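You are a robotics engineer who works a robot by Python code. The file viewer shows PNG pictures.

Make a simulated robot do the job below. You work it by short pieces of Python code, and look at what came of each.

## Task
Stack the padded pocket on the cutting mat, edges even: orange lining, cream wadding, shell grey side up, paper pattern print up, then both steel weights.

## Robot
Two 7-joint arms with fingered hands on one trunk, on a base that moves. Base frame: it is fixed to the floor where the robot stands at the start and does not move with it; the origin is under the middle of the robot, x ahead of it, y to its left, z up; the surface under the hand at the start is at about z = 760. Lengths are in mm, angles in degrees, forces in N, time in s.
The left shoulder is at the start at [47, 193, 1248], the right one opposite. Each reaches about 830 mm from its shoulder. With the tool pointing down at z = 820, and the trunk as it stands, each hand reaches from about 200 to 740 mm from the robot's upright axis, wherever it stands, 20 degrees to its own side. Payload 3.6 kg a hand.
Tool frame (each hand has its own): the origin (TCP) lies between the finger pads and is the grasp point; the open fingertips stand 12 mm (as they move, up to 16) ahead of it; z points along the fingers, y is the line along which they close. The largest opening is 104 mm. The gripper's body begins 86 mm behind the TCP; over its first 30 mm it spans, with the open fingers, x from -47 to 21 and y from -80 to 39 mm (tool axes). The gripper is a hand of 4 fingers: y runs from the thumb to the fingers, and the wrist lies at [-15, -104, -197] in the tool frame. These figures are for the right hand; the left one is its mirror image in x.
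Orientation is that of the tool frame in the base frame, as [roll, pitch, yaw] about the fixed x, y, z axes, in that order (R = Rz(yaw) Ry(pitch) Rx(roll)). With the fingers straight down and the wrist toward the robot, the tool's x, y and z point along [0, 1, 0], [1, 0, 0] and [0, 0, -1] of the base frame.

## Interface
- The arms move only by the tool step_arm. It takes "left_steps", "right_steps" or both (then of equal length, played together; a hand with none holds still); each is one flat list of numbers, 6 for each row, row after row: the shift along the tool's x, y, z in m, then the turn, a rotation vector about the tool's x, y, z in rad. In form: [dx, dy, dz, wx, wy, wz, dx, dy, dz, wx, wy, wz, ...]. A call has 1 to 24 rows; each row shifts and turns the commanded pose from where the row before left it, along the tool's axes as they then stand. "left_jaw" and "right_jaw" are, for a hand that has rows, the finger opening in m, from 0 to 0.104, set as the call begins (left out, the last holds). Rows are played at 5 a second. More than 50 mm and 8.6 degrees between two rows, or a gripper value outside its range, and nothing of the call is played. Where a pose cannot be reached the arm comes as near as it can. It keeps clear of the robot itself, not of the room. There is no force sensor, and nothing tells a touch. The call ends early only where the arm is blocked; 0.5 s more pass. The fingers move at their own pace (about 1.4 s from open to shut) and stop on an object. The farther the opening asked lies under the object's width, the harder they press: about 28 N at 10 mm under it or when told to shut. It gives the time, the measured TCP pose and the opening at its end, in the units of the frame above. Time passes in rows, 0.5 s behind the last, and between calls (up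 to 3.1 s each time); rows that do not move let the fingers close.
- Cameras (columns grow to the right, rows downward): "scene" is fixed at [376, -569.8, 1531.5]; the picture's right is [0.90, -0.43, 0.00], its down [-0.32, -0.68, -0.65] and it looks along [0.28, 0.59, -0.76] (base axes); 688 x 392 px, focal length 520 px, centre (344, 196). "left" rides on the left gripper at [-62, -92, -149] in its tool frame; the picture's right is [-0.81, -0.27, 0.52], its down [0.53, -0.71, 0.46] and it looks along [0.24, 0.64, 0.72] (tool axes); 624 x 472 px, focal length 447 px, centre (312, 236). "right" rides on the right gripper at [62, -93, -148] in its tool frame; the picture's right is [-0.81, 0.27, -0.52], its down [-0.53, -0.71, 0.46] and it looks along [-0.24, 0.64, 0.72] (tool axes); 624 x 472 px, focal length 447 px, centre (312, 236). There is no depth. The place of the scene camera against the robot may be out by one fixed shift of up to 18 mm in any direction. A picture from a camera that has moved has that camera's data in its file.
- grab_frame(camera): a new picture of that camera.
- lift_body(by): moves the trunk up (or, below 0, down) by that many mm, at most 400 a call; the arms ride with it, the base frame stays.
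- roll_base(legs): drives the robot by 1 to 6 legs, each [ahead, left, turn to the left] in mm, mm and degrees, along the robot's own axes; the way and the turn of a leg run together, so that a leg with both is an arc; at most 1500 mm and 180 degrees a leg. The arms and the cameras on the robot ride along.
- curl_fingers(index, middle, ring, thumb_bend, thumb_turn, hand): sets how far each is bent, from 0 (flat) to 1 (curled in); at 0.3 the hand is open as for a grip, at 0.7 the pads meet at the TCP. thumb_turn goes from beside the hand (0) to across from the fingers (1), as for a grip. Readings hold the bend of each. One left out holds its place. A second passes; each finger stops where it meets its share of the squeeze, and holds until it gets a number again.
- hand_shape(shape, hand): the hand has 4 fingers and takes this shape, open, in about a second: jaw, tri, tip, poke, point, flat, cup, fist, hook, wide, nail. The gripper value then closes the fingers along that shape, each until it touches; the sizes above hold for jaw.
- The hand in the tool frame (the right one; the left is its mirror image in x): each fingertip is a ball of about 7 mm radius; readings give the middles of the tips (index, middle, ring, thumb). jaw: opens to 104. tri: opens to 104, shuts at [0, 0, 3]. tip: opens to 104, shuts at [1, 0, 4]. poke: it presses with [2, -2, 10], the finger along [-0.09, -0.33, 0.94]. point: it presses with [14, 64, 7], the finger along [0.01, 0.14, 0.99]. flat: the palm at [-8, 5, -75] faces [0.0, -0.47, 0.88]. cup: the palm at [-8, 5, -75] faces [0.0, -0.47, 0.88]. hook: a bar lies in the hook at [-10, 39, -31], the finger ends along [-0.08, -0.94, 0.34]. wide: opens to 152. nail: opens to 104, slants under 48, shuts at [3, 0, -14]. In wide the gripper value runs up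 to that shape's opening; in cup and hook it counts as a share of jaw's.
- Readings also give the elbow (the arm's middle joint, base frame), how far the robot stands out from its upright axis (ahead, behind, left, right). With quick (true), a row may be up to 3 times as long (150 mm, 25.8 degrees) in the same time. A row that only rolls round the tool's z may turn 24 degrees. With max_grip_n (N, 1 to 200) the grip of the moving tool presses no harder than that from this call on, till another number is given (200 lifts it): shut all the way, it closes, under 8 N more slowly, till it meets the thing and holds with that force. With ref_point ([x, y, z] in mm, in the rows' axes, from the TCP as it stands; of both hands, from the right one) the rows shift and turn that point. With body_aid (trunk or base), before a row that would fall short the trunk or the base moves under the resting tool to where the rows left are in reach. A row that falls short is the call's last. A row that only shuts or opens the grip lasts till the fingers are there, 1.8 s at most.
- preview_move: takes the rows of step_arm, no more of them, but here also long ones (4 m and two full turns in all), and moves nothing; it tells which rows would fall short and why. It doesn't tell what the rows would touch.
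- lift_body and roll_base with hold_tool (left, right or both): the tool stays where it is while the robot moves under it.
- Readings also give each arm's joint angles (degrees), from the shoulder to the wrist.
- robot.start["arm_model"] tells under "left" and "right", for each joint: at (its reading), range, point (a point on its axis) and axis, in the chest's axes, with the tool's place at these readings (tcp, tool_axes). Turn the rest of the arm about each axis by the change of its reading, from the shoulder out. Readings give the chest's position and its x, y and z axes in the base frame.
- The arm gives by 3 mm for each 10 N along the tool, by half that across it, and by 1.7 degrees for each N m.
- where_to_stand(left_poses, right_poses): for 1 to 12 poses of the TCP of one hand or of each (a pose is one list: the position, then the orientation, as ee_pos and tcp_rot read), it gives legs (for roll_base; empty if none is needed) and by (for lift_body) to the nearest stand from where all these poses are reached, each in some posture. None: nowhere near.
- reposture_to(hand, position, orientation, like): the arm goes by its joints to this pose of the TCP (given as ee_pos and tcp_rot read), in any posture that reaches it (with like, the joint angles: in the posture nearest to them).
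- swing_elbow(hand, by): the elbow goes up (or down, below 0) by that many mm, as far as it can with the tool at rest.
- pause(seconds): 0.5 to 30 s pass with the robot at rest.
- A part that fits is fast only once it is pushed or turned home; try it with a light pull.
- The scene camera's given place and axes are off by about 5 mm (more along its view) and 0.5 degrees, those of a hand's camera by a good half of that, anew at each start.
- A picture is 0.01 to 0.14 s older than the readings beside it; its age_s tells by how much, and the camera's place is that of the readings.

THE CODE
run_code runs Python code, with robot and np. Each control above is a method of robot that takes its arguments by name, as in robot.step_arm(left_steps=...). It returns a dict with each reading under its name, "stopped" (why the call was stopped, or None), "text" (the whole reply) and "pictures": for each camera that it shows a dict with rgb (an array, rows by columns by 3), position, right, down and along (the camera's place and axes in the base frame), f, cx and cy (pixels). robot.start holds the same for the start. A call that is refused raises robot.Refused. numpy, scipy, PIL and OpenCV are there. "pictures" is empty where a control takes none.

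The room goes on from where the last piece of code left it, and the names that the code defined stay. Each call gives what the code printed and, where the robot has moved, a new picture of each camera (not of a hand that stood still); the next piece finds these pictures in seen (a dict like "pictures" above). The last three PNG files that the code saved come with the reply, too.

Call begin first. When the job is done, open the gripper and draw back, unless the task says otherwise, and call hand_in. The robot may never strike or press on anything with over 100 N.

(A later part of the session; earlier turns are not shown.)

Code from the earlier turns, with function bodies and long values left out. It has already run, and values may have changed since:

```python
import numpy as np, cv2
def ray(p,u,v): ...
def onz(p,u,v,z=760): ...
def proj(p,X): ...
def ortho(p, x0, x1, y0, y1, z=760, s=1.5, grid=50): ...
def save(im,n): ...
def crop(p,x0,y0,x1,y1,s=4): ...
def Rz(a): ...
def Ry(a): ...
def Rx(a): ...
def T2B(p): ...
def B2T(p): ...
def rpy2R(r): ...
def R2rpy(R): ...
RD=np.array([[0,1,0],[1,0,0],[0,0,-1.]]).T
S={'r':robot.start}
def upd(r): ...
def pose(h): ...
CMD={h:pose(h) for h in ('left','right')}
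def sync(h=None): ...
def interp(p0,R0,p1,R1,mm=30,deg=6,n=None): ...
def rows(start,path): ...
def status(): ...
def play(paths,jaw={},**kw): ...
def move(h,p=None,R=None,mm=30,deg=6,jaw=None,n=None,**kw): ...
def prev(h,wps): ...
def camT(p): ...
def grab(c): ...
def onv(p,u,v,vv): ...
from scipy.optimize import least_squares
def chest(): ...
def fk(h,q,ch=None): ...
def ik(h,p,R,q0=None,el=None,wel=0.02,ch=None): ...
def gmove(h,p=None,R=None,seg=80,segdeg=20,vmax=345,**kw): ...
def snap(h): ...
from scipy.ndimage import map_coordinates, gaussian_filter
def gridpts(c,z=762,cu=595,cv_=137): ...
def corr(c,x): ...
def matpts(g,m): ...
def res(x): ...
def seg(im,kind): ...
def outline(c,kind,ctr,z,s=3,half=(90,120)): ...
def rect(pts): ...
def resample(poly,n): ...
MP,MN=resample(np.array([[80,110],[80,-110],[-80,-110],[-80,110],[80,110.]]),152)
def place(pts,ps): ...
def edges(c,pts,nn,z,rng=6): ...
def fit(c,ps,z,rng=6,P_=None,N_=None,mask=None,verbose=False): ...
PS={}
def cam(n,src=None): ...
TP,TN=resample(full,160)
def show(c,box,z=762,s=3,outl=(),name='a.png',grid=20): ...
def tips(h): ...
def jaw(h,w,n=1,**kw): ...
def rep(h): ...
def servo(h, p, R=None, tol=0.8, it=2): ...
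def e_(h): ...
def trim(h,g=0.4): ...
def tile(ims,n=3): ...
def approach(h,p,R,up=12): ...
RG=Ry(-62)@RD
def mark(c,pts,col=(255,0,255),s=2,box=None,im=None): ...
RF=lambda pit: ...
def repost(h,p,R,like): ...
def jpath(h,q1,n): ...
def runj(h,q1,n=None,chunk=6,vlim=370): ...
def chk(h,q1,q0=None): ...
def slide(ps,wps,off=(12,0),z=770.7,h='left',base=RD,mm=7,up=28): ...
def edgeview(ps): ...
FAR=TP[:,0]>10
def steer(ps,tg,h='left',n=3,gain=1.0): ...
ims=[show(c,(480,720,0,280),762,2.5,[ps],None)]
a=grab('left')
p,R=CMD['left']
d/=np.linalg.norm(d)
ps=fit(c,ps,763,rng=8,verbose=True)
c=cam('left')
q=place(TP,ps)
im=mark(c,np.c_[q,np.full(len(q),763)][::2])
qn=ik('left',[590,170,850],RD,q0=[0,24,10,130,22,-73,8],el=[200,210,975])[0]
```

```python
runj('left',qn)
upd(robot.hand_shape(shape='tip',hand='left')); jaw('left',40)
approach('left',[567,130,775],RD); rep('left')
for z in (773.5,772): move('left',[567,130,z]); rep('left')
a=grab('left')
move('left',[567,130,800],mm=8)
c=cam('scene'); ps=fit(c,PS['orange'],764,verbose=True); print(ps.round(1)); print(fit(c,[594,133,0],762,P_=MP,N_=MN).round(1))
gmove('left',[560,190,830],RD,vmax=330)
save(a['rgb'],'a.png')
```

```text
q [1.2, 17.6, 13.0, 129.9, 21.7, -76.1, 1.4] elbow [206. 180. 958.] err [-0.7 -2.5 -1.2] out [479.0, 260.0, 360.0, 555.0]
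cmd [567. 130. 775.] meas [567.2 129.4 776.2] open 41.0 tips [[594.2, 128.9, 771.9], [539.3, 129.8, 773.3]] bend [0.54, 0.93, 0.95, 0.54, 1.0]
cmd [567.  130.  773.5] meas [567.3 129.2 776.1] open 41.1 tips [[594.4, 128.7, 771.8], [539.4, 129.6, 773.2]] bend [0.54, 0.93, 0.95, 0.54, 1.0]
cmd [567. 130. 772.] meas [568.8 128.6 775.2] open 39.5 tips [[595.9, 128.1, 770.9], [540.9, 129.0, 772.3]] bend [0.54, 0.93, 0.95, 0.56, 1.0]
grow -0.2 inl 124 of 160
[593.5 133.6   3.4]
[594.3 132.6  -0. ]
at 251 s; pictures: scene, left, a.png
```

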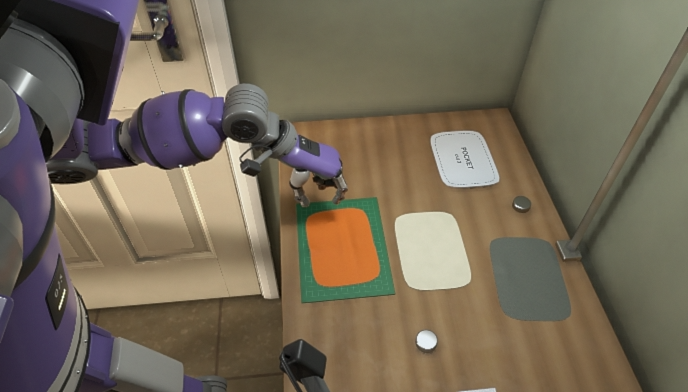

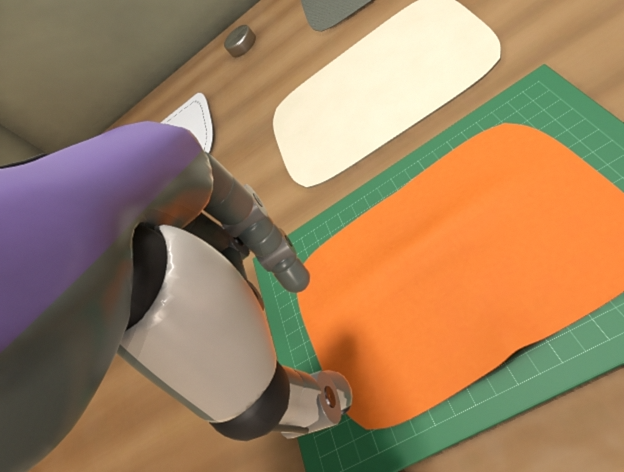

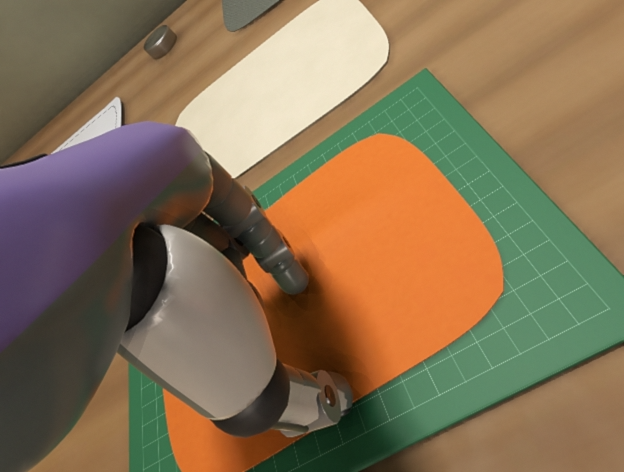

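```python
Rk=Ry(-7)@RD
approach('left',[565,130,777],Rk); rep('left')
for z in (775.5,774): move('left',[565,130,z]); rep('left')
move('left',[565,130,795],mm=8)
c=cam('scene'); ps=fit(c,PS['orange'],764,verbose=True); print(ps.round(1))
RS=Ry(-1)@RD
jaw('left',60)
slide(ps,[[591,133,0]],off=(0,0),z=774,base=RS,mm=2)
c=cam('scene'); ps=fit(c,[591,133,0],764,verbose=True); print(ps.round(1)); print(fit(c,[594,133,0],763,P_=MP,N_=MN).round(1))
gmove('left',[560,190,830],RD,vmax=330)
```

```text
cmd [565. 130. 777.] meas [565.7 131.  778.5] open 41.6 tips [[593.1, 130.5, 778.1], [538.3, 131.6, 772.5]] bend [0.54, 0.93, 0.95, 0.53, 1.0]
cmd [565.  130.  775.5] meas [565.4 130.3 778.6] open 40.0 tips [[592.8, 129.9, 778.1], [538.9, 130.4, 772.4]] bend [0.54, 0.93, 0.95, 0.55, 1.0]
cmd [565. 130. 774.] meas [565.8 130.7 778.3] open 41.0 tips [[593.2, 130.2, 777.7], [537.3, 130.7, 772.0]] bend [0.54, 0.93, 0.95, 0.54, 1.0]
grow -0.3 inl 124 of 160
[593.4 133.7   3.3]
cmd [593.4 133.7 774. ] meas [593.3 133.6 775.1] open 60.8 tips [[629.7, 136.0, 771.5], [554.2, 131.9, 771.3]] bend [0.47, 0.93, 0.95, 0.46, 1.0]
cmd [591. 133. 774.] meas [590.8 133.8 776.2] open 59.8 tips [[627.2, 134.4, 772.4], [553.4, 133.9, 772.3]] bend [0.47, 0.93, 0.95, 0.47, 1.0]
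grow 0.3 inl 109 of 160
[592.5 134.9   2.9]
[594.4 131.5  -0.2]
at 263 s; pictures: scene, left
```

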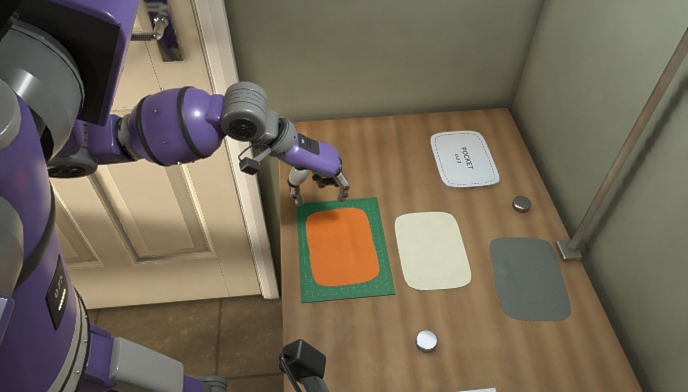

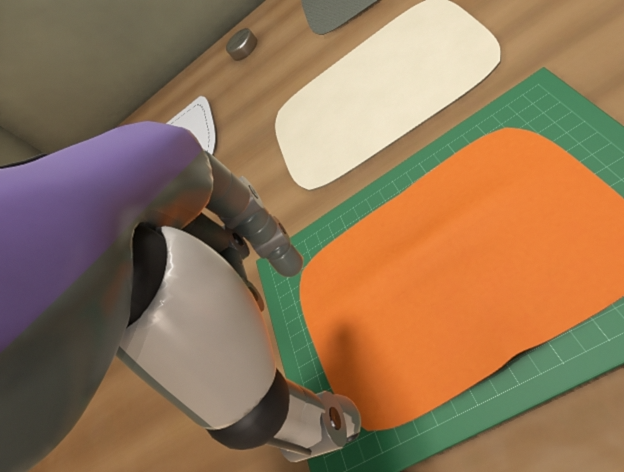

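```python
c=cam('scene'); ps=fit(c,ps,764,verbose=True); print(ps.round(1),fit(c,[594,133,0],763,P_=MP,N_=MN).round(1))
approach('left',[ps[0],ps[1],774],Rz(3)@RS); rep('left')
ims=[]
for yaw,du in ((0,0),(-3,-2),(-5,-4)):
    move('left',[ps[0]+du,ps[1],774],Rz(yaw)@RS,n=3); rep('left')
    c=cam('scene'); p2=fit(c,ps,764); print(yaw,du,p2.round(1),fit(c,[594,133,0],763,P_=MP,N_=MN).round(1))
    ims.append(show(cam('left'),(500,690,10,260),764,2,[p2],None))
    if p2[2]<0.5: break
save(tile(ims),'a.png')
```

```text
grow 0.1 inl 149 of 160
[592.5 134.6   3.1] [594.3 132.   -0.2]
cmd [592.5 134.6 774. ] meas [592.6 135.1 776.7] open 59.7 tips [[629.0, 137.4, 772.9], [556.1, 132.7, 772.8]] bend [0.47, 0.93, 0.95, 0.47, 1.0]
cmd [592.5 134.6 774. ] meas [591.3 134.2 776.5] open 59.7 tips [[627.8, 134.9, 772.8], [553.3, 133.4, 772.9]] bend [0.47, 0.93, 0.95, 0.47, 1.0]
0 0 [591.7 134.4   3.1] [594.4 131.6  -0.2]
cmd [590.5 134.6 774. ] meas [591.  133.7 774.9] open 59.8 tips [[627.5, 132.4, 771.0], [553.0, 135.0, 771.5]] bend [0.47, 0.93, 0.95, 0.47, 1.0]
-3 -2 [589.9 135.2   2.5] [594.3 131.6  -0.1]
cmd [588.5 134.6 774. ] meas [587.9 133.6 775.6] open 59.8 tips [[624.3, 131.2, 771.8], [550.0, 138.1, 772.5]] bend [0.47, 0.93, 0.95, 0.47, 1.0]
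-5 -4 [586.8 136.7   0.8] [594.3 131.6  -0.2]
at 269 s; pictures: scene, left, a.png
```

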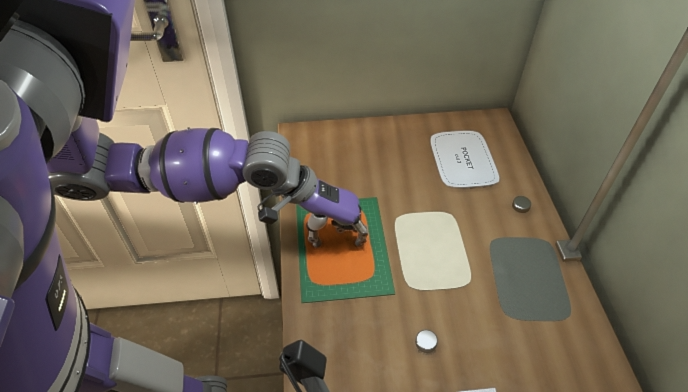

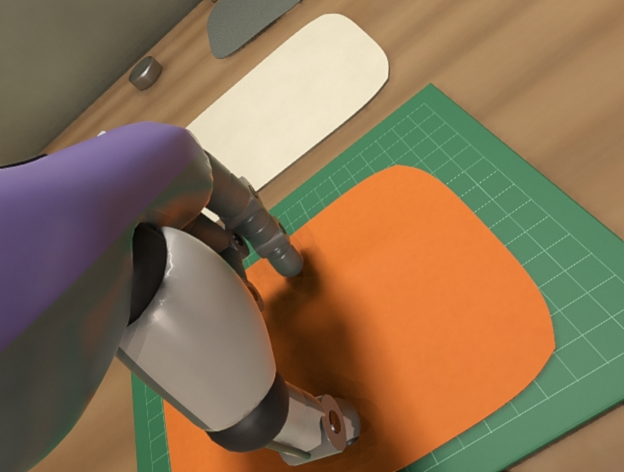

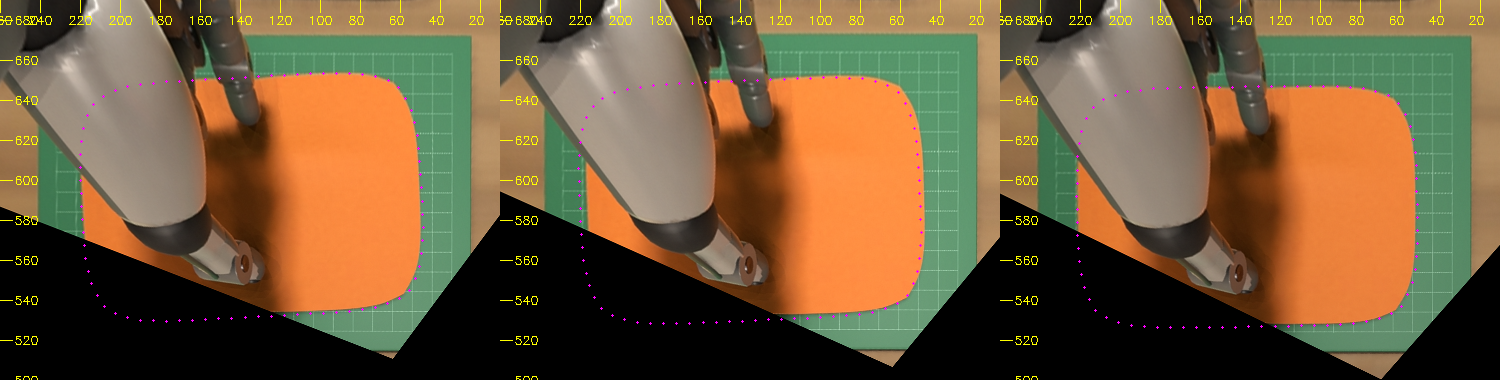

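```python
move('left',CMD['left'][0]+[0,0,30],mm=8)
jaw('left',40)
gmove('left',[700,200,830],RD,vmax=340)
c=cam('scene')
PS['orange']=fit(c,[587,136,1],764,verbose=True); print(PS['orange'].round(1))
MS=fit(c,[594,133,0],763,P_=MP,N_=MN); print(MS.round(1))
c2=cam('left')
PS['cream']=fit(c2,PS['cream'],762,verbose=True); print(PS['cream'].round(1), fit(c,PS['cream'],762,verbose=True).round(1))
ps=PS['cream']; approach('left',[ps[0]+12,ps[1],776],Rz(ps[2])@RS); rep('left')
for z in (774,772.5,771): move('left',[ps[0]+12,ps[1],z]); rep('left')
```

```text
grow 0.1 inl 147 of 160
[585.5 137.2   0.9]
[594.3 132.   -0.2]
grow 0.3 inl 129 of 160
grow 0.3 inl 160 of 160
[754.1 110.5  -1.3] [755.1 110.1  -1.4]
cmd [766.1 110.5 776. ] meas [767.  109.9 776.2] open 40.5 tips [[794.8, 109.2, 771.8], [739.3, 110.4, 773.2]] bend [0.54, 0.93, 0.95, 0.54, 1.0]
cmd [766.1 110.5 774. ] meas [767.  109.6 774.2] open 40.5 tips [[794.8, 108.9, 769.8], [739.3, 110.1, 771.2]] bend [0.54, 0.93, 0.95, 0.54, 1.0]
cmd [766.1 110.5 772.5] meas [767.2 110.2 774.5] open 40.5 tips [[795.0, 109.5, 770.1], [739.5, 110.7, 771.5]] bend [0.54, 0.93, 0.95, 0.54, 1.0]
cmd [766.1 110.5 771. ] meas [765.9 110.7 772.7] open 40.3 tips [[793.8, 110.0, 768.3], [738.3, 111.2, 769.7]] bend [0.54, 0.93, 0.95, 0.54, 1.0]
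at 279 s; pictures: scene, left
```

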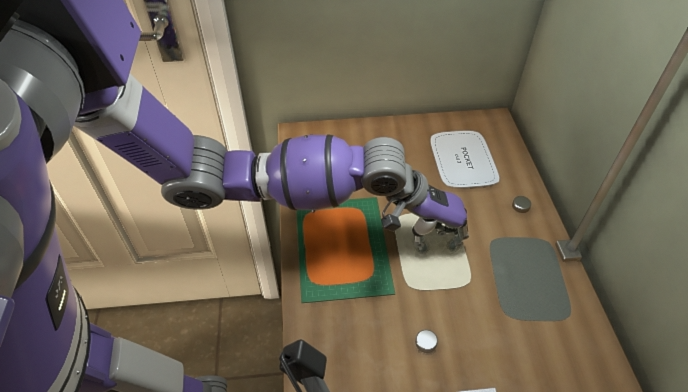

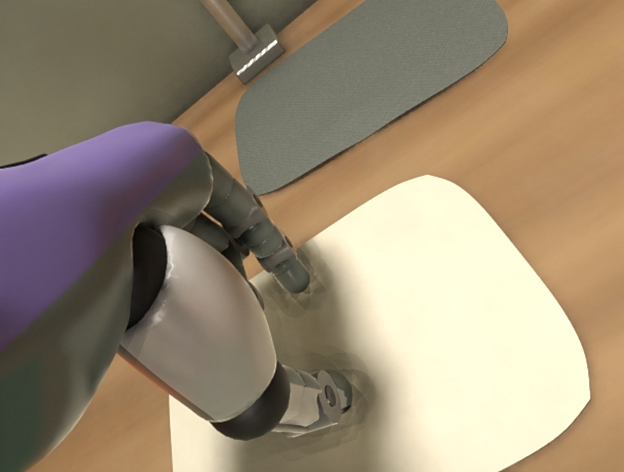

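```python
RS=Ry(-1.8)@RD
def slide_to(w,off=(12,0),z=770.7,base=None,mm=7,zf=762):
    base=RS if base is None else base
    p=np.r_[place(np.array([off],float),w)[0],z]; move('left',p,Rz(w[2])@base,mm=mm,deg=3); rep('left')
    c=cam('scene'); ps=fit(c,w,zf,rng=8,verbose=True); print('piece',ps.round(1),'elbow',B2T(S['r']['left_elbow']).round(0)); return ps
ps=slide_to([745,125,0])
ps=slide_to([744,230,0])
ps=slide_to([744,340,0])
```

```text
cmd [757.  125.  770.7] meas [756.1 124.6 774.6] open 38.3 tips [[784.0, 124.6, 770.5], [728.9, 124.3, 770.6]] bend [0.54, 0.93, 0.95, 0.56, 1.0]
grow 0.3 inl 108 of 160
piece [746.5 123.9  -1.7] elbow [360. 162. 958.]
cmd [756.  230.  770.7] meas [756.8 229.7 773.1] open 41.7 tips [[784.7, 229.7, 768.9], [728.7, 230.1, 770.0]] bend [0.54, 0.93, 0.95, 0.53, 1.0]
grow 0.3 inl 120 of 160
piece [745.7 229.2  -2.9] elbow [359. 216. 978.]
cmd [756.  340.  770.7] meas [754.8 341.1 772.9] open 40.5 tips [[782.7, 341.2, 768.7], [725.7, 341.4, 769.0]] bend [0.54, 0.93, 0.95, 0.54, 1.0]
grow 0.4 inl 127 of 160
piece [743.9 340.5  -3.2] elbow [ 377.  260. 1012.]
at 288 s; pictures: scene, left
```

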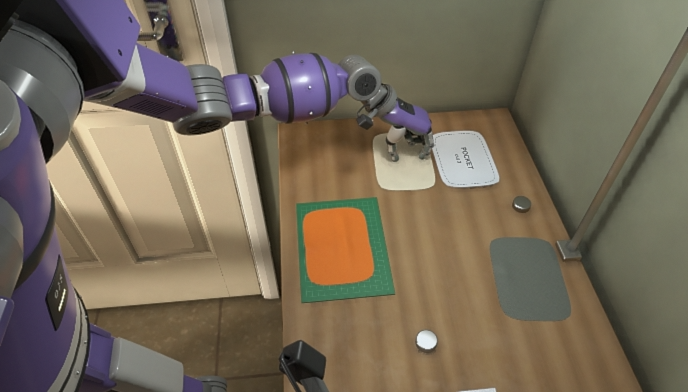

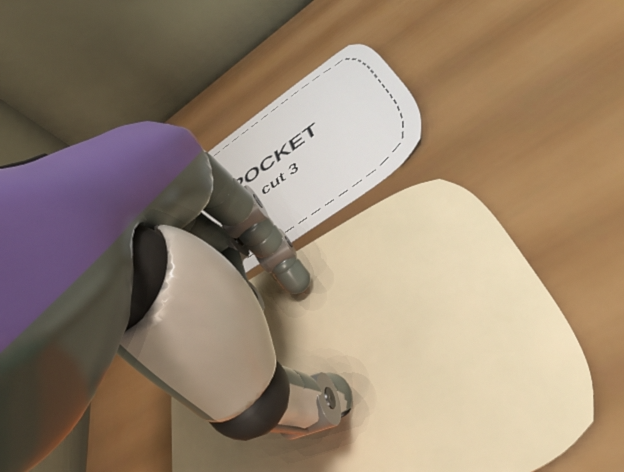

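```python
ps=slide_to([680,343,3])
ps=slide_to([600,343,3-ps[2]])
yaw=R2rpy(CMD['left'][1]@RS.T)[2]
ps=slide_to([515,343,yaw-ps[2]])
move('left',CMD['left'][0]+[0,0,30],mm=8)
gmove('left',[530,300,850],RD,vmax=340)
gmove('left',[590,170,850],RD,vmax=340); status()
c=cam('scene'); PS['cream']=fit(c,ps,762,rng=8,verbose=True); print(PS['cream'].round(1))
show(c,(420,620,230,450),762,4,[PS['cream']])
```

```text
cmd [692.  343.6 770.7] meas [690.7 343.3 774.5] open 39.7 tips [[718.6, 344.8, 770.3], [663.1, 341.4, 770.7]] bend [0.54, 0.93, 0.95, 0.55, 1.0]
grow 0.5 inl 119 of 160
piece [680.3 343.8   3.3] elbow [ 306.  268. 1001.]
cmd [612.  342.9 770.7] meas [610.9 344.4 774.1] open 41.1 tips [[638.9, 344.3, 769.9], [581.1, 344.5, 770.4]] bend [0.54, 0.93, 0.95, 0.54, 1.0]
grow 0.4 inl 125 of 160
piece [599.9 345.1  -1.9] elbow [ 228.  280. 1012.]
cmd [527.  343.3 770.7] meas [526.  344.3 772.3] open 38.8 tips [[553.9, 345.1, 768.2], [497.4, 344.2, 768.7]] bend [0.54, 0.93, 0.95, 0.56, 1.0]
grow 0.4 inl 127 of 160
piece [516.5 346.3   4.1] elbow [ 147.  264. 1028.]
left p [589.4 168.6 852.7] err [-0.6 -1.4  2.7] ang 0.2 open 39.3 elbow [207. 232. 983.] q [-1.0, 28.3, 8.3, 130.7, 23.1, -72.3, 12.8]
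right p [ 634.8 -347.2 1060.3] err [-0.5  0.7  0.6] ang 0.0 open 103.7 elbow [ 376. -597. 1184.] q [64.7, 71.7, -37.7, 140.7, -124.1, 86.8, -121.0]
t 300.5 base [178.6, -187.5, -20.0] out [479.0, 260.0, 413.0, 555.0] chest [ 259. -113. 1255.] trunk [-474.0, 63.0]
grow 0.9 inl 79 of 160
[514.1 346.2   4.3]
at 300 s; pictures: scene, left, a.png
```

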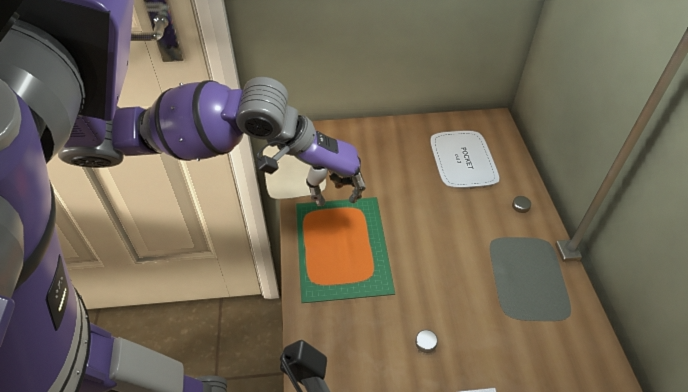

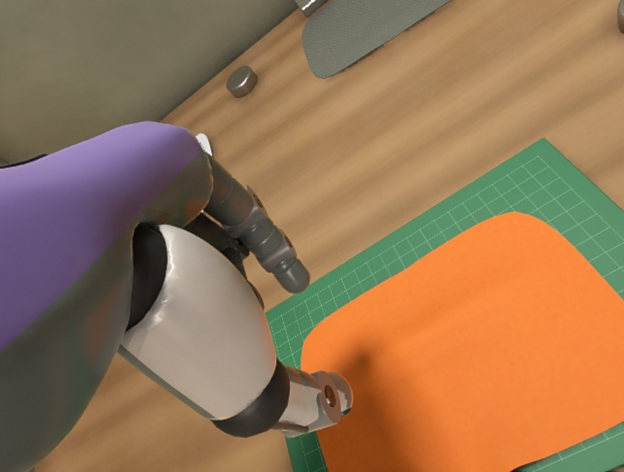

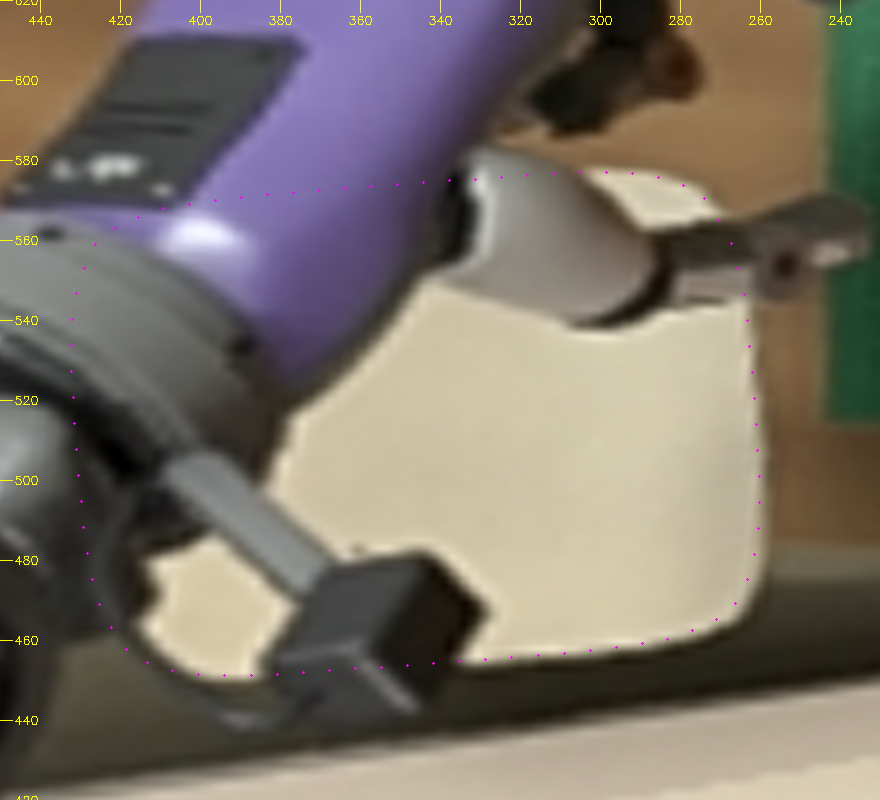

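```python
jaw('left',34)
QA=[-26.9,19.3,1.8,99.7,20.5,46.,-1.8]
def tilt_fwd():
    gmove('left',[590,170,855],RD,vmax=340)
    runj('left',ik('left',[520,170,838],RG,q0=QA,el=[90,190,1000],wel=0.02)[0])
def tilt_up():
    gmove('left',[520,170,840],RG,vmax=330)
    runj('left',ik('left',[590,170,855],RD,q0=[0,24,10,130,22,-73,8],el=[200,210,975])[0])
tilt_fwd()
gmove('left',[425,260,820],RG,seg=50,vmax=330)
c=cam('scene'); ps=fit(c,PS['cream'],762,mask=TP[:,0]>-25,verbose=True); print(ps.round(1)); PS['cream']=ps
def pre(ps,z=762):
    R=Rz(ps[2])@RG; p=place(np.array([[-90.,0]]),ps)[0]
    gmove('left',[p[0],p[1],795],R,seg=50,vmax=330); trim('left')
    move('left',[p[0],p[1],z],R,mm=15); trim('left'); status(); edgeview(ps)
pre(ps)
```

```text
q [-28.5, 20.1, 2.0, 102.7, 22.3, 44.8, -3.4] elbow [  75.  189. 1032.] err [-1.7  0.3  1.6] out [479.0, 260.0, 367.0, 555.0]
grow 0.3 inl 95 of 160
[513.9 345.9   4.7]
left p [423.8 338.4 765.4] err [-0.3 -0.   2. ] ang 0.2 open 35.1 elbow [ 119.  232. 1025.] q [-21.4, 29.1, 5.0, 59.1, 23.5, 75.1, 17.1]
right p [ 634.6 -347.2 1060.3] err [-0.7  0.7  0.6] ang 0.0 open 103.7 elbow [ 376. -597. 1184.] q [64.7, 71.8, -37.7, 140.7, -124.1, 86.7, -121.0]
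t 314.4 base [178.6, -187.4, -20.0] out [479.0, 260.0, 499.0, 555.0] chest [ 259. -113. 1255.] trunk [-474.0, 63.0]
at 314 s; pictures: scene, left, a.png
```

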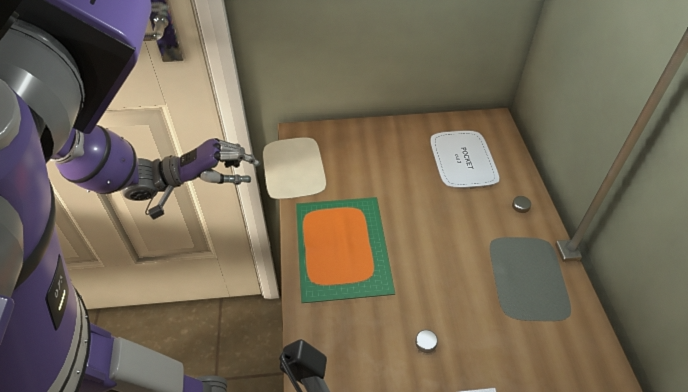

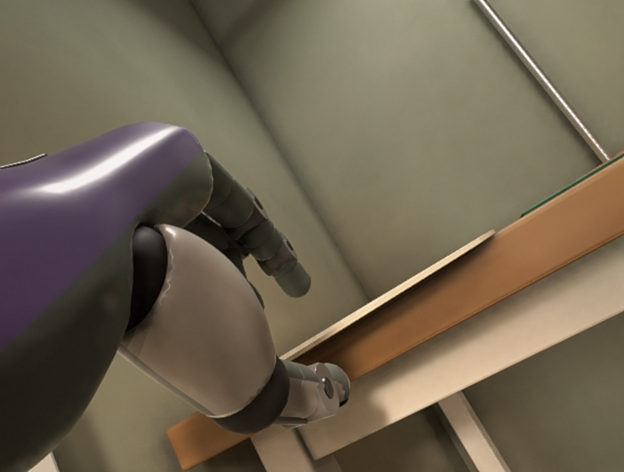

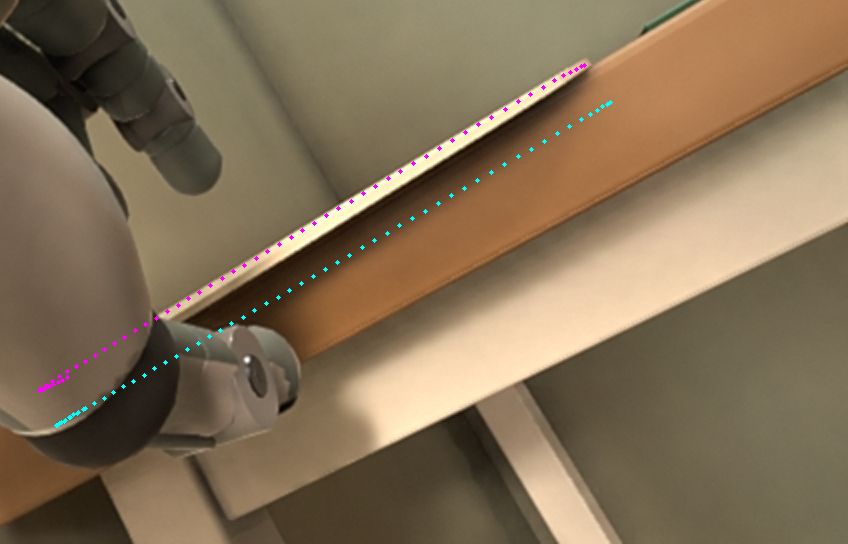

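```python
g=place(np.array([[-48.,0]]),ps)[0]
move('left',[g[0],g[1],763],mm=8); rep('left')
jaw('left',0,max_grip_n=8); rep('left'); b=grab('left'); b2=grab('scene')
move('left',[g[0]+2,g[1],790],mm=6); rep('left'); c1=grab('scene')
move('left',[490,340,850],mm=8); rep('left'); print(S['r']['left_fingertips'])
save(b['rgb'],'a.png'); save(tile([crop(x,200,60,400,240,2.6) for x in (b2,c1,grab('scene'))]),'b.png')
```

```text
cmd [466.1 341.9 763. ] meas [465.2 341.3 764.2] open 35.1 tips [[479.9, 342.7, 782.9], [456.2, 340.5, 741.0]] bend [0.56, 0.93, 0.95, 0.57, 1.0]
cmd [466.1 341.9 763. ] meas [464.9 341.4 764.2] open 0.1 tips [[472.7, 340.6, 769.0], [466.9, 341.7, 756.3]] bend [0.65, 0.93, 0.95, 0.32, 1.0]
STOPPED: stopped in row 3 (left hand): the arm was blocked; the commanded pose is now the measured one
t: 319.2
left_ee_pos: [554.1, 163.5, 772.3]
left_tcp_rot: [118.3, -0.1, 75.1]
left_opening: 0.1
left_shape: tip
left_bend: [0.65, 1.0, 1.0, 0.7, 1.0]
left_fingertips: [[-1.5, 7.9, 4.5], [9.3, -3.1, -58.1], [25.4, -4.6, -65.2], [-0.6, -3.8, 3.8]]
left_joint angles: [-19.3, 30.4, 5.5, 63.2, 23.9, 68.7, 16.3]
left_elbow: [204.9, 181.7, 1020.9]
right_ee_pos: [477.6, -543.3, 1060.3]
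right_tcp_rot: [180.0, 0.0, 70.2]
right_opening: 103.7
right_shape: jaw
right_bend: [0.3, 0.3, 0.3, 0.3, 0.97]
right_fingertips: [[6.8, 58.0, 3.3], [-11.1, 60.0, 3.8], [-28.0, 59.0, -0.2], [0.5, -58.9, 2.6]]
right_joint
cmd [464.8 343.2 772.3] meas [464.8 343.2 772.3] open 0.1 tips [[472.6, 342.3, 777.1], [466.4, 342.7, 767.2]] bend [0.65, 1.0, 1.0, 0.7, 1.0]
cmd [490. 340. 850.] meas [490.2 338.8 850. ] open 0.1 tips [[498.0, 337.9, 854.8], [492.0, 338.9, 844.0]] bend [0.65, 1.0, 1.0, 0.7, 1.0]
[[-1.5, 7.9, 4.5], [9.2, -2.6, -59.5], [25.2, -4.0, -65.8], [0.0, -4.4, 4.4]]
at 322 s; pictures: scene, left, a.png, b.png
```

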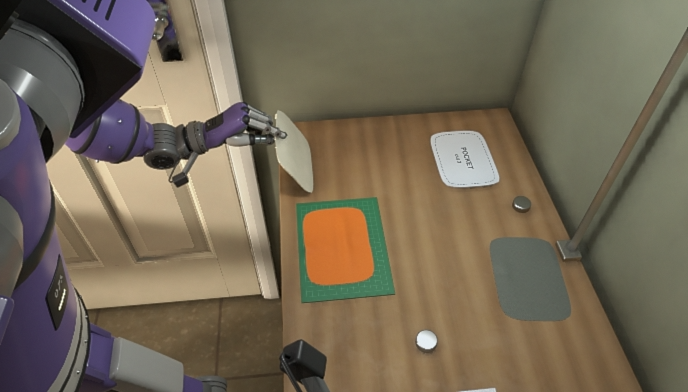

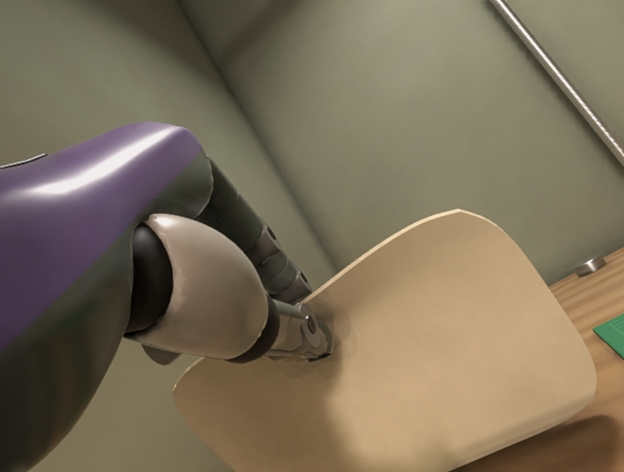

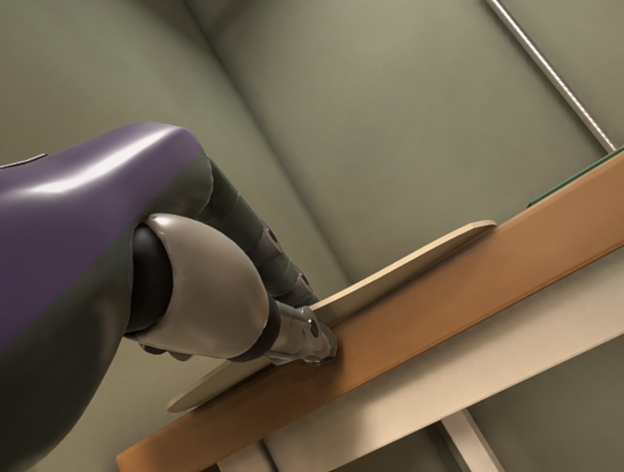

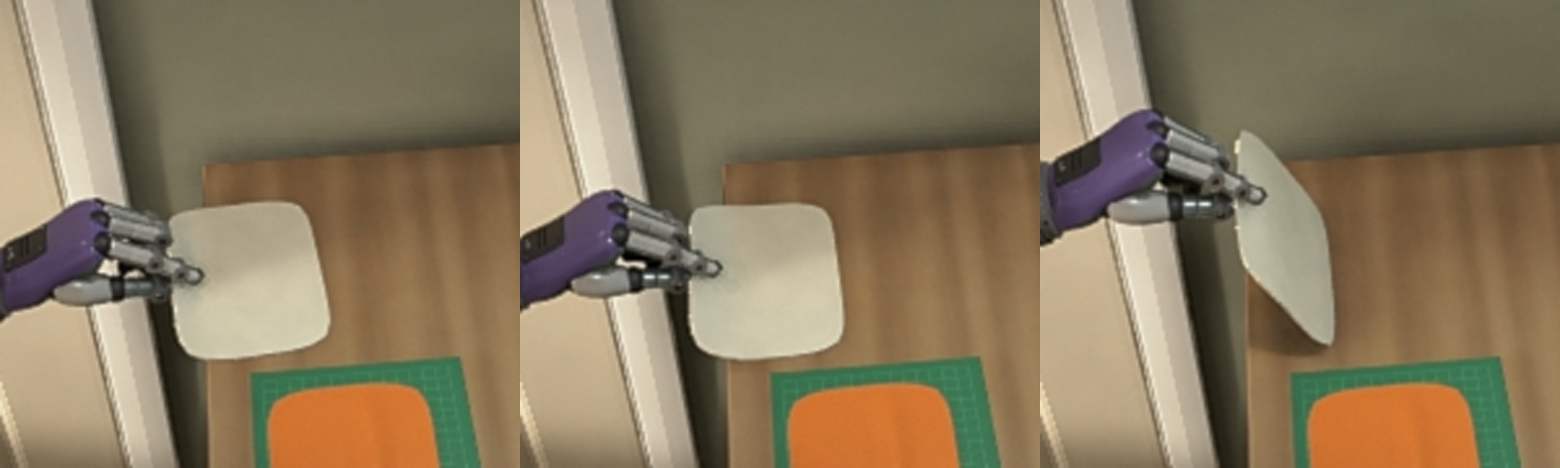

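```python
move('left',[505,335,895],RG,mm=10,deg=2); a=grab('left')
r=gmove('left',[610,137,895],RG,seg=60,mm=15,vmax=330); trim('left'); status()
c=cam('scene'); show(c,(480,720,0,330),764,3,[PS['orange']]); save(a['rgb'],'b.png')
```

```text
left p [610.7 135.8 894.9] err [ 0.4 -0.7 -0.1] ang 0.1 open 0.1 elbow [114. 163. 993.] q [-18.2, 15.1, 2.9, 114.2, 22.5, 23.2, -8.2]
right p [ 634.7 -347.3 1060.2] err [ 0.  -0.1 -0.1] ang 0.0 open 103.7 elbow [ 376. -597. 1184.] q [64.7, 71.8, -37.8, 140.7, -124.1, 86.7, -121.0]
t 328.8 base [178.6, -187.5, -20.0] out [479.0, 260.0, 342.0, 555.0] chest [ 259. -113. 1255.] trunk [-474.0, 62.0]
at 329 s; pictures: scene, left, a.png, b.png
```

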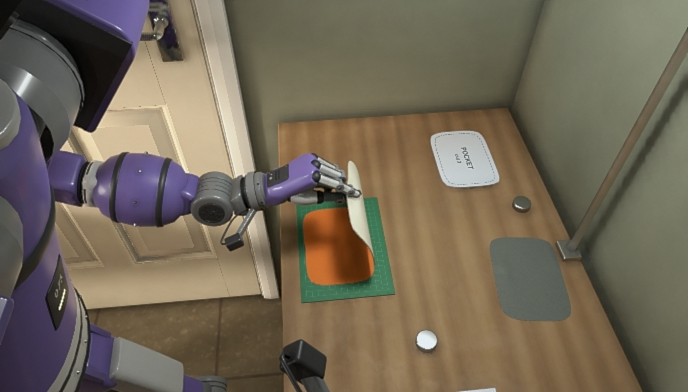

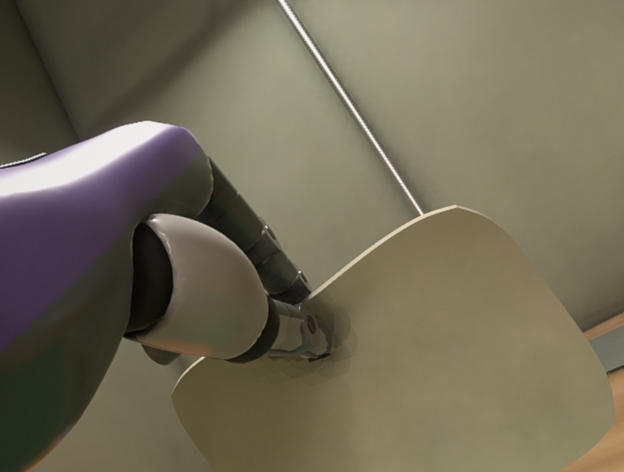

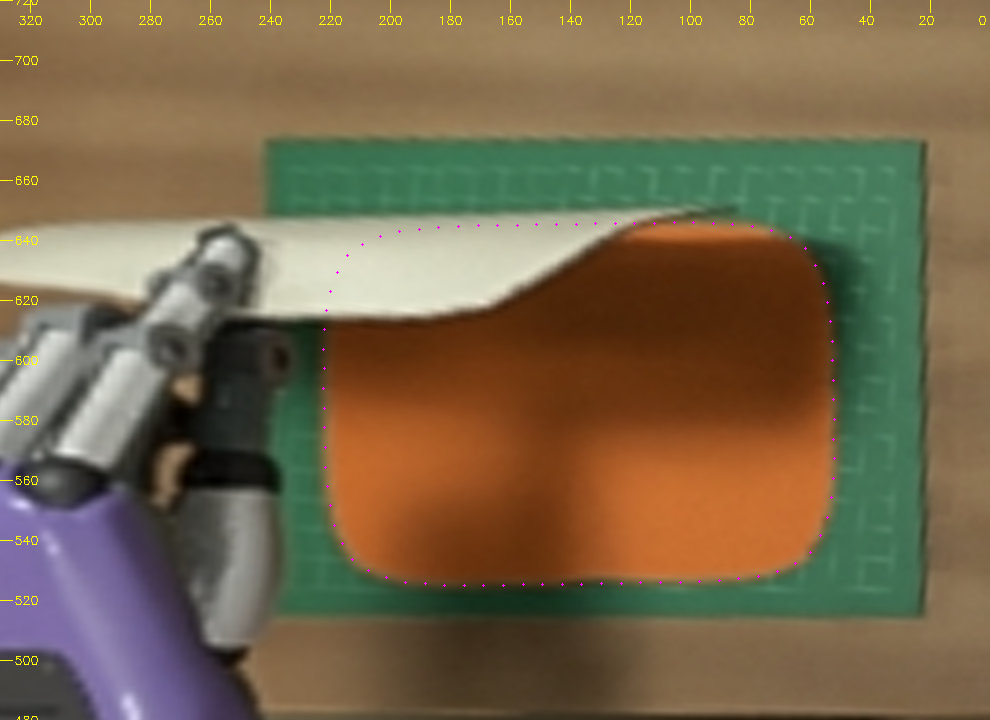

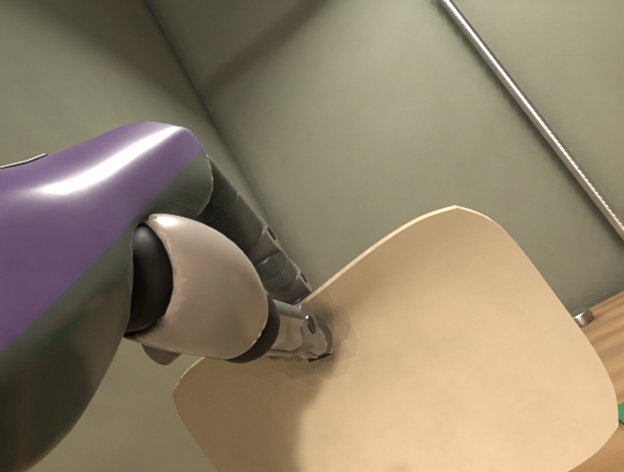

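```python
TG=PS['orange'].copy()
def arc(th,far=648.5,L=104,z0=766,v=None,yaw=None,off=4.8):
    v=TG[1] if v is None else v; yaw=TG[2] if yaw is None else yaw
    loc=np.array([[far-TG[0]-L*np.cos(np.radians(th))-off,0]])
    q=place(loc,[TG[0],v,yaw])[0]
    return np.array([q[0],q[1],z0+L*np.sin(np.radians(th))+0.6])
RL=Rz(TG[2])@RG
move('left',arc(70)+[0,0,12],RL,mm=8); trim('left')
ims=[]
for ths in ((70,),(65,60,55),(50,45,40)):
    play({'left':[(arc(t),RL) for t in ths]}); rep('left'); ims.append(show(cam('scene'),(500,690,10,290),764,2,[TG],None)); ims.append(cv2.resize(grab('left')['rgb'],(560,380)))
save(np.vstack([np.hstack(ims[0::2]),np.hstack(ims[1::2])]),'a.png')
```

```text
cmd [608.1 137.5 864.3] meas [607.7 135.9 866.7] open 0.1 tips [[615.4, 134.6, 871.6], [609.7, 135.9, 860.7]] bend [0.65, 1.0, 1.0, 0.7, 1.0]
cmd [584.  137.1 851.8] meas [582.6 137.3 852.1] open 0.1 tips [[590.3, 135.9, 857.0], [584.6, 137.3, 846.1]] bend [0.65, 1.0, 1.0, 0.7, 1.0]
cmd [564.  136.8 833.4] meas [561.8 135.2 834.4] open 0.1 tips [[569.6, 133.8, 839.2], [563.1, 135.4, 828.2]] bend [0.65, 1.0, 1.0, 0.7, 1.0]
at 334 s; pictures: scene, left, a.png
```

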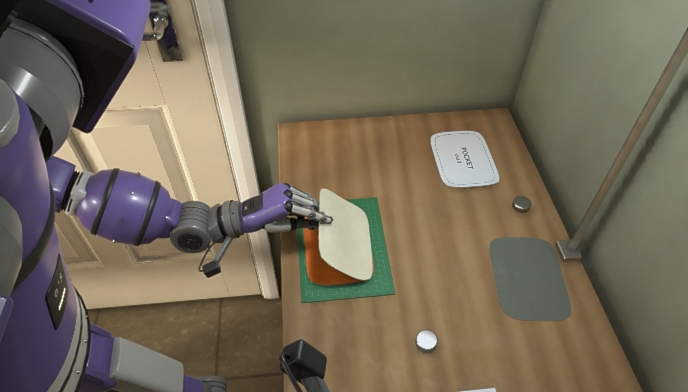

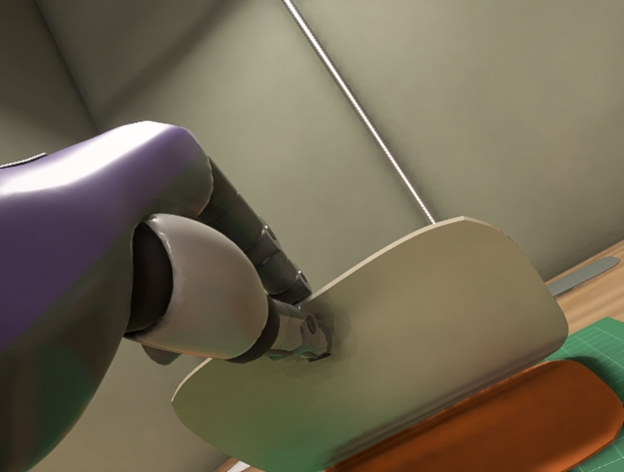

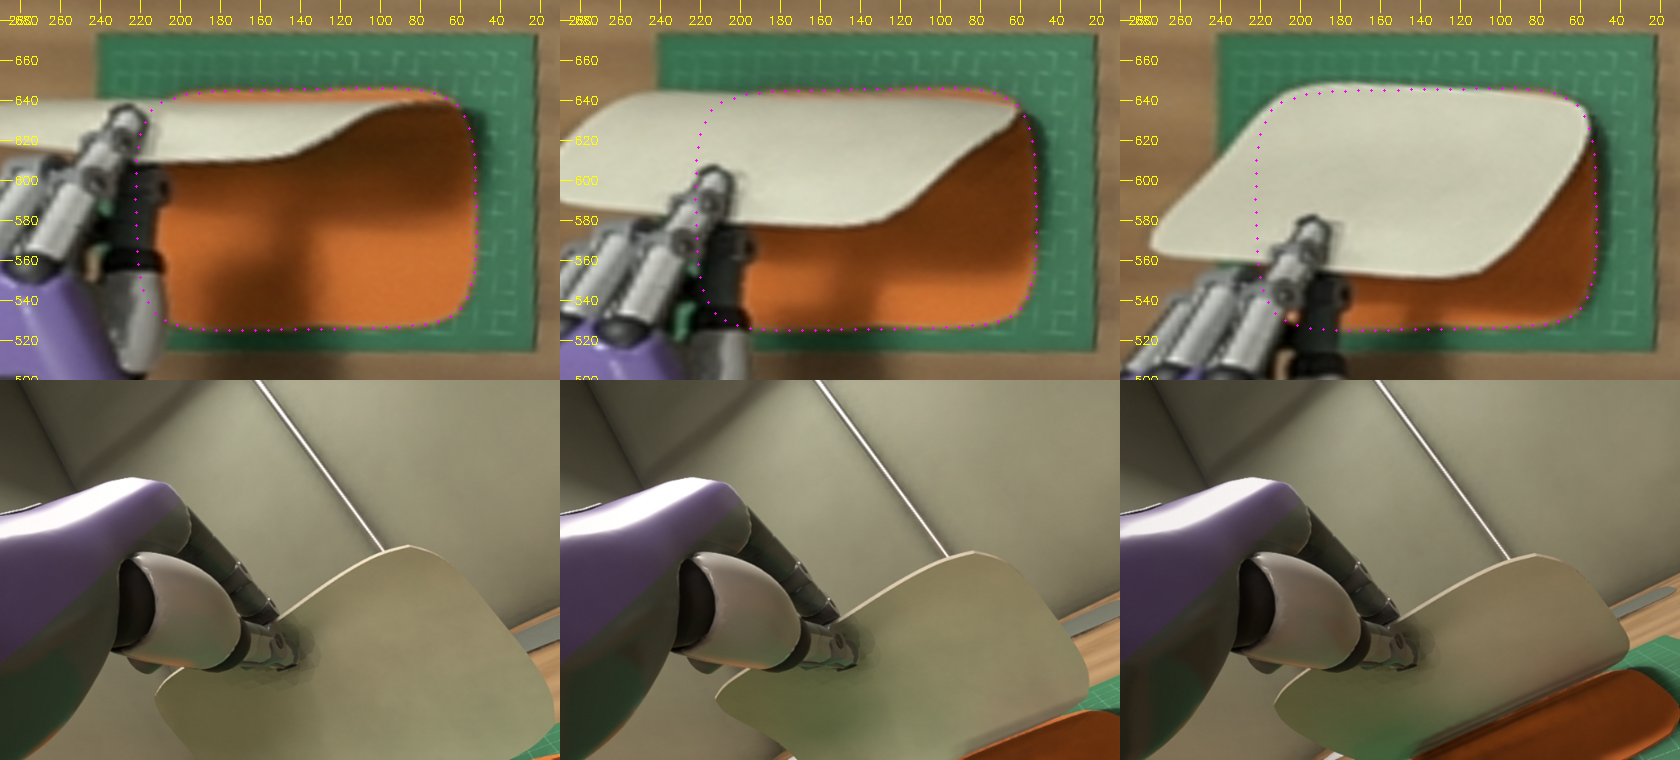

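```python
def fit3(c,ps,zf,hn,pw=1.5,rng=5,mask=None,verbose=True):
    # sheet whose near edge is raised by hn
    s=(60-TP[:,0])/120; Z=zf+hn*s**pw
    sg=np.linspace(0,1,200); dz=hn*pw*sg**(pw-1)/120; short=np.cumsum(1-np.sqrt(np.clip(1-dz**2,0,1)))*120/200
    Pq=TP.copy(); Pq[:,0]+=np.interp(s,sg,short)
    ps=np.array(ps,float); ds=np.arange(-rng,rng+.01,.2)
    for it in range(3):
        pts=place(Pq,ps); nn=place(TN,[0,0,ps[2]])
        Q=pts[:,None,:]+nn[:,None,:]*ds[None,:,None]
        uv=proj(c,np.concatenate([Q,np.broadcast_to(Z[:,None,None],Q.shape[:2]+(1,))],-1)).astype(np.float32)
        im=cv2.remap(np.ascontiguousarray(c['rgb']).astype(np.float32),uv[...,0],uv[...,1],cv2.INTER_CUBIC)
        g=np.linalg.norm(gaussian_filter(im,(0,3,0),order=(0,1,0),mode='nearest'),axis=2); i=g.argmax(1); ok=(i>2)&(i<len(ds)-3)
        if mask is not None: ok&=mask
        e=pts+nn*ds[i][:,None]
        f=lambda x:((e-place(Pq,x))*place(TN,[0,0,x[2]])).sum(1)[ok]-x[3]
        s_=least_squares(lambda x:np.r_[f(x),x[3]*2],np.r_[ps,0],loss='cauchy',f_scale=0.6); ps=s_.x[:3]
    if verbose: print('fit3',ps.round(1),'grow %.1f'%s_.x[3],'inl',(abs(f(s_.x))<1).sum(),'of',ok.sum())
    return ps
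play({'left':[(arc(t),RL) for t in (35,30,25,21,17)]}); rep('left')
c=cam('scene'); ps=fit3(c,[586,137,-2],767,34,mask=TP[:,0]>0)
show(c,(500,690,10,290),766,4,[TG]); print(TG)
```

```text
cmd [544.2 136.5 797. ] meas [542.8 136.9 798.2] open 0.1 tips [[550.5, 135.5, 803.1], [544.1, 137.1, 792.0]] bend [0.65, 1.0, 1.0, 0.7, 1.0]
code66:4: RuntimeWarning: invalid value encountered in power
  s=(60-TP[:,0])/120; Z=zf+hn*s**pw
fit3 [584.2 131.   -4.3] grow 0.0 inl 55 of 72
[585.474263   137.16217904   0.9313706 ]
at 335 s; pictures: scene, left, a.png
```

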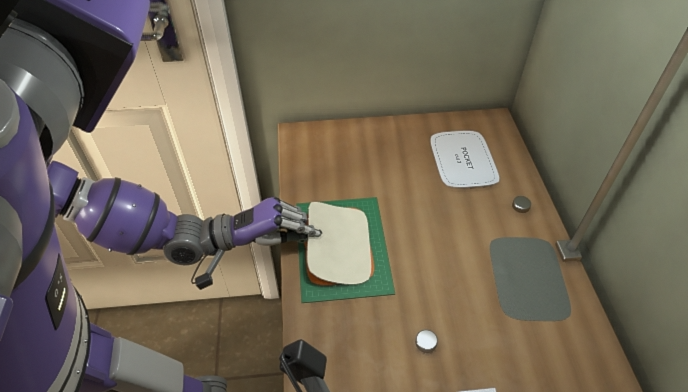

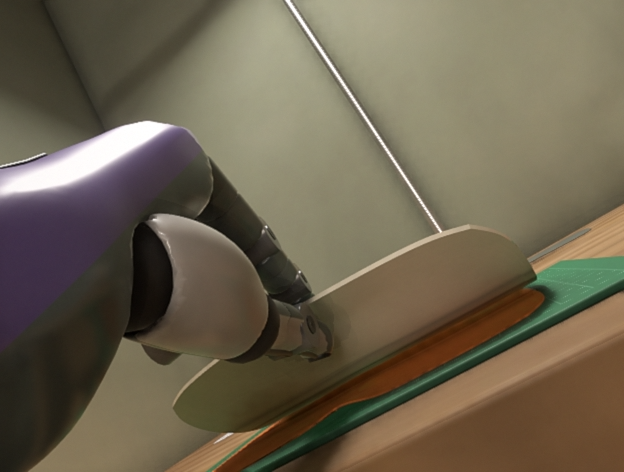

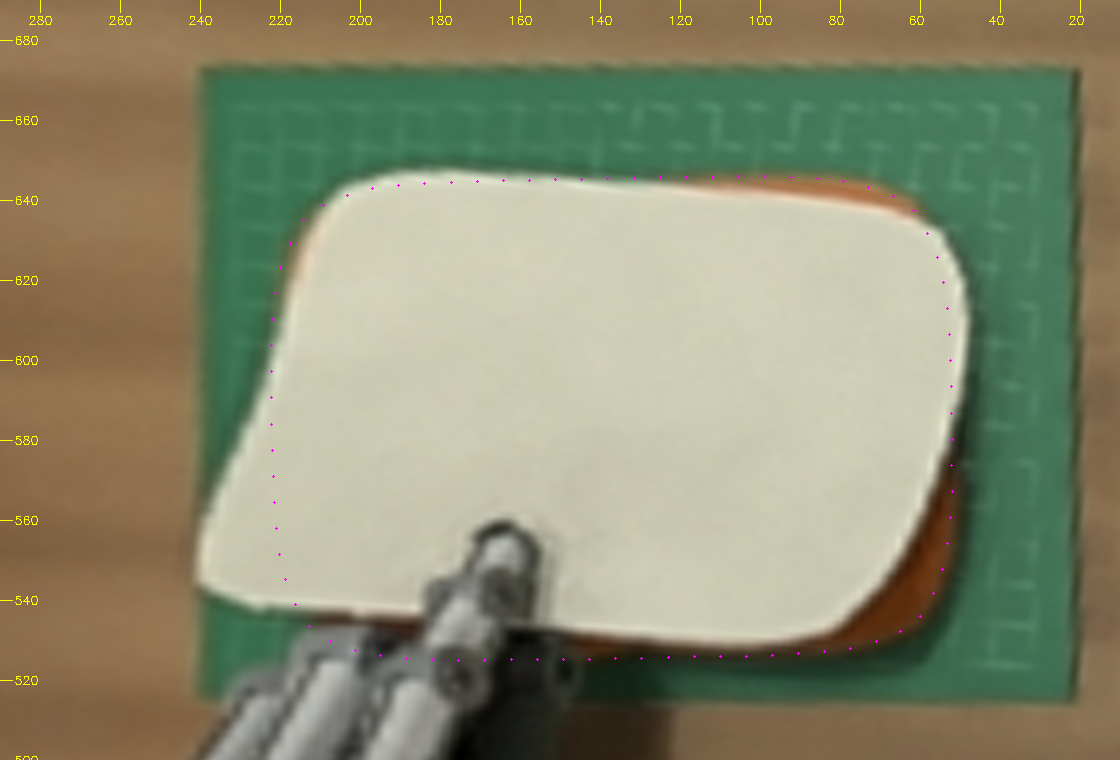

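```python
TP[:,0]=np.minimum(TP[:,0],59.999)
def lift_steer(ps,tg,th0,th1=38,gain=1.0,L=104):
    # raise along the arc, apply the rigid correction, come down again
    p,R=CMD['left']; d=place(np.array([[1.,0]]),[0,0,ps[2]])[0]; d=np.r_[d,0]
    def at(th): return p+d*L*(np.cos(np.radians(th0))-np.cos(np.radians(th)))+np.array([0,0,L*(np.sin(np.radians(th))-np.sin(np.radians(th0)))])
    Q=Rz(gain*(tg[2]-ps[2])); c0=np.r_[ps[:2],0]; c1=np.r_[tg[:2],0]
    X=lambda q:c1+Q@(q-c0)
    ths=np.linspace(th0,th1,5)
    path=[(at(t),R) for t in ths[1:]]+interp(at(th1),R,X(at(th1)),Q@R,n=4)+[(X(at(t)),Q@R) for t in ths[::-1][1:]]
    return play({'left':path})
lift_steer(ps,TG,17); rep('left')
c=cam('scene'); ps=fit3(c,[585,135,-1],767,34,mask=TP[:,0]>0)
show(c,(500,690,10,290),766,4,[TG])
```

```text
cmd [545.2 139.  797. ] meas [545.9 138.7 797.9] open 0.1 tips [[553.7, 138.0, 802.8], [547.3, 139.0, 792.3]] bend [0.65, 1.0, 1.0, 0.7, 1.0]
fit3 [586.6 137.1   0.5] grow -0.1 inl 67 of 79
at 338 s; pictures: scene, left, a.png
```

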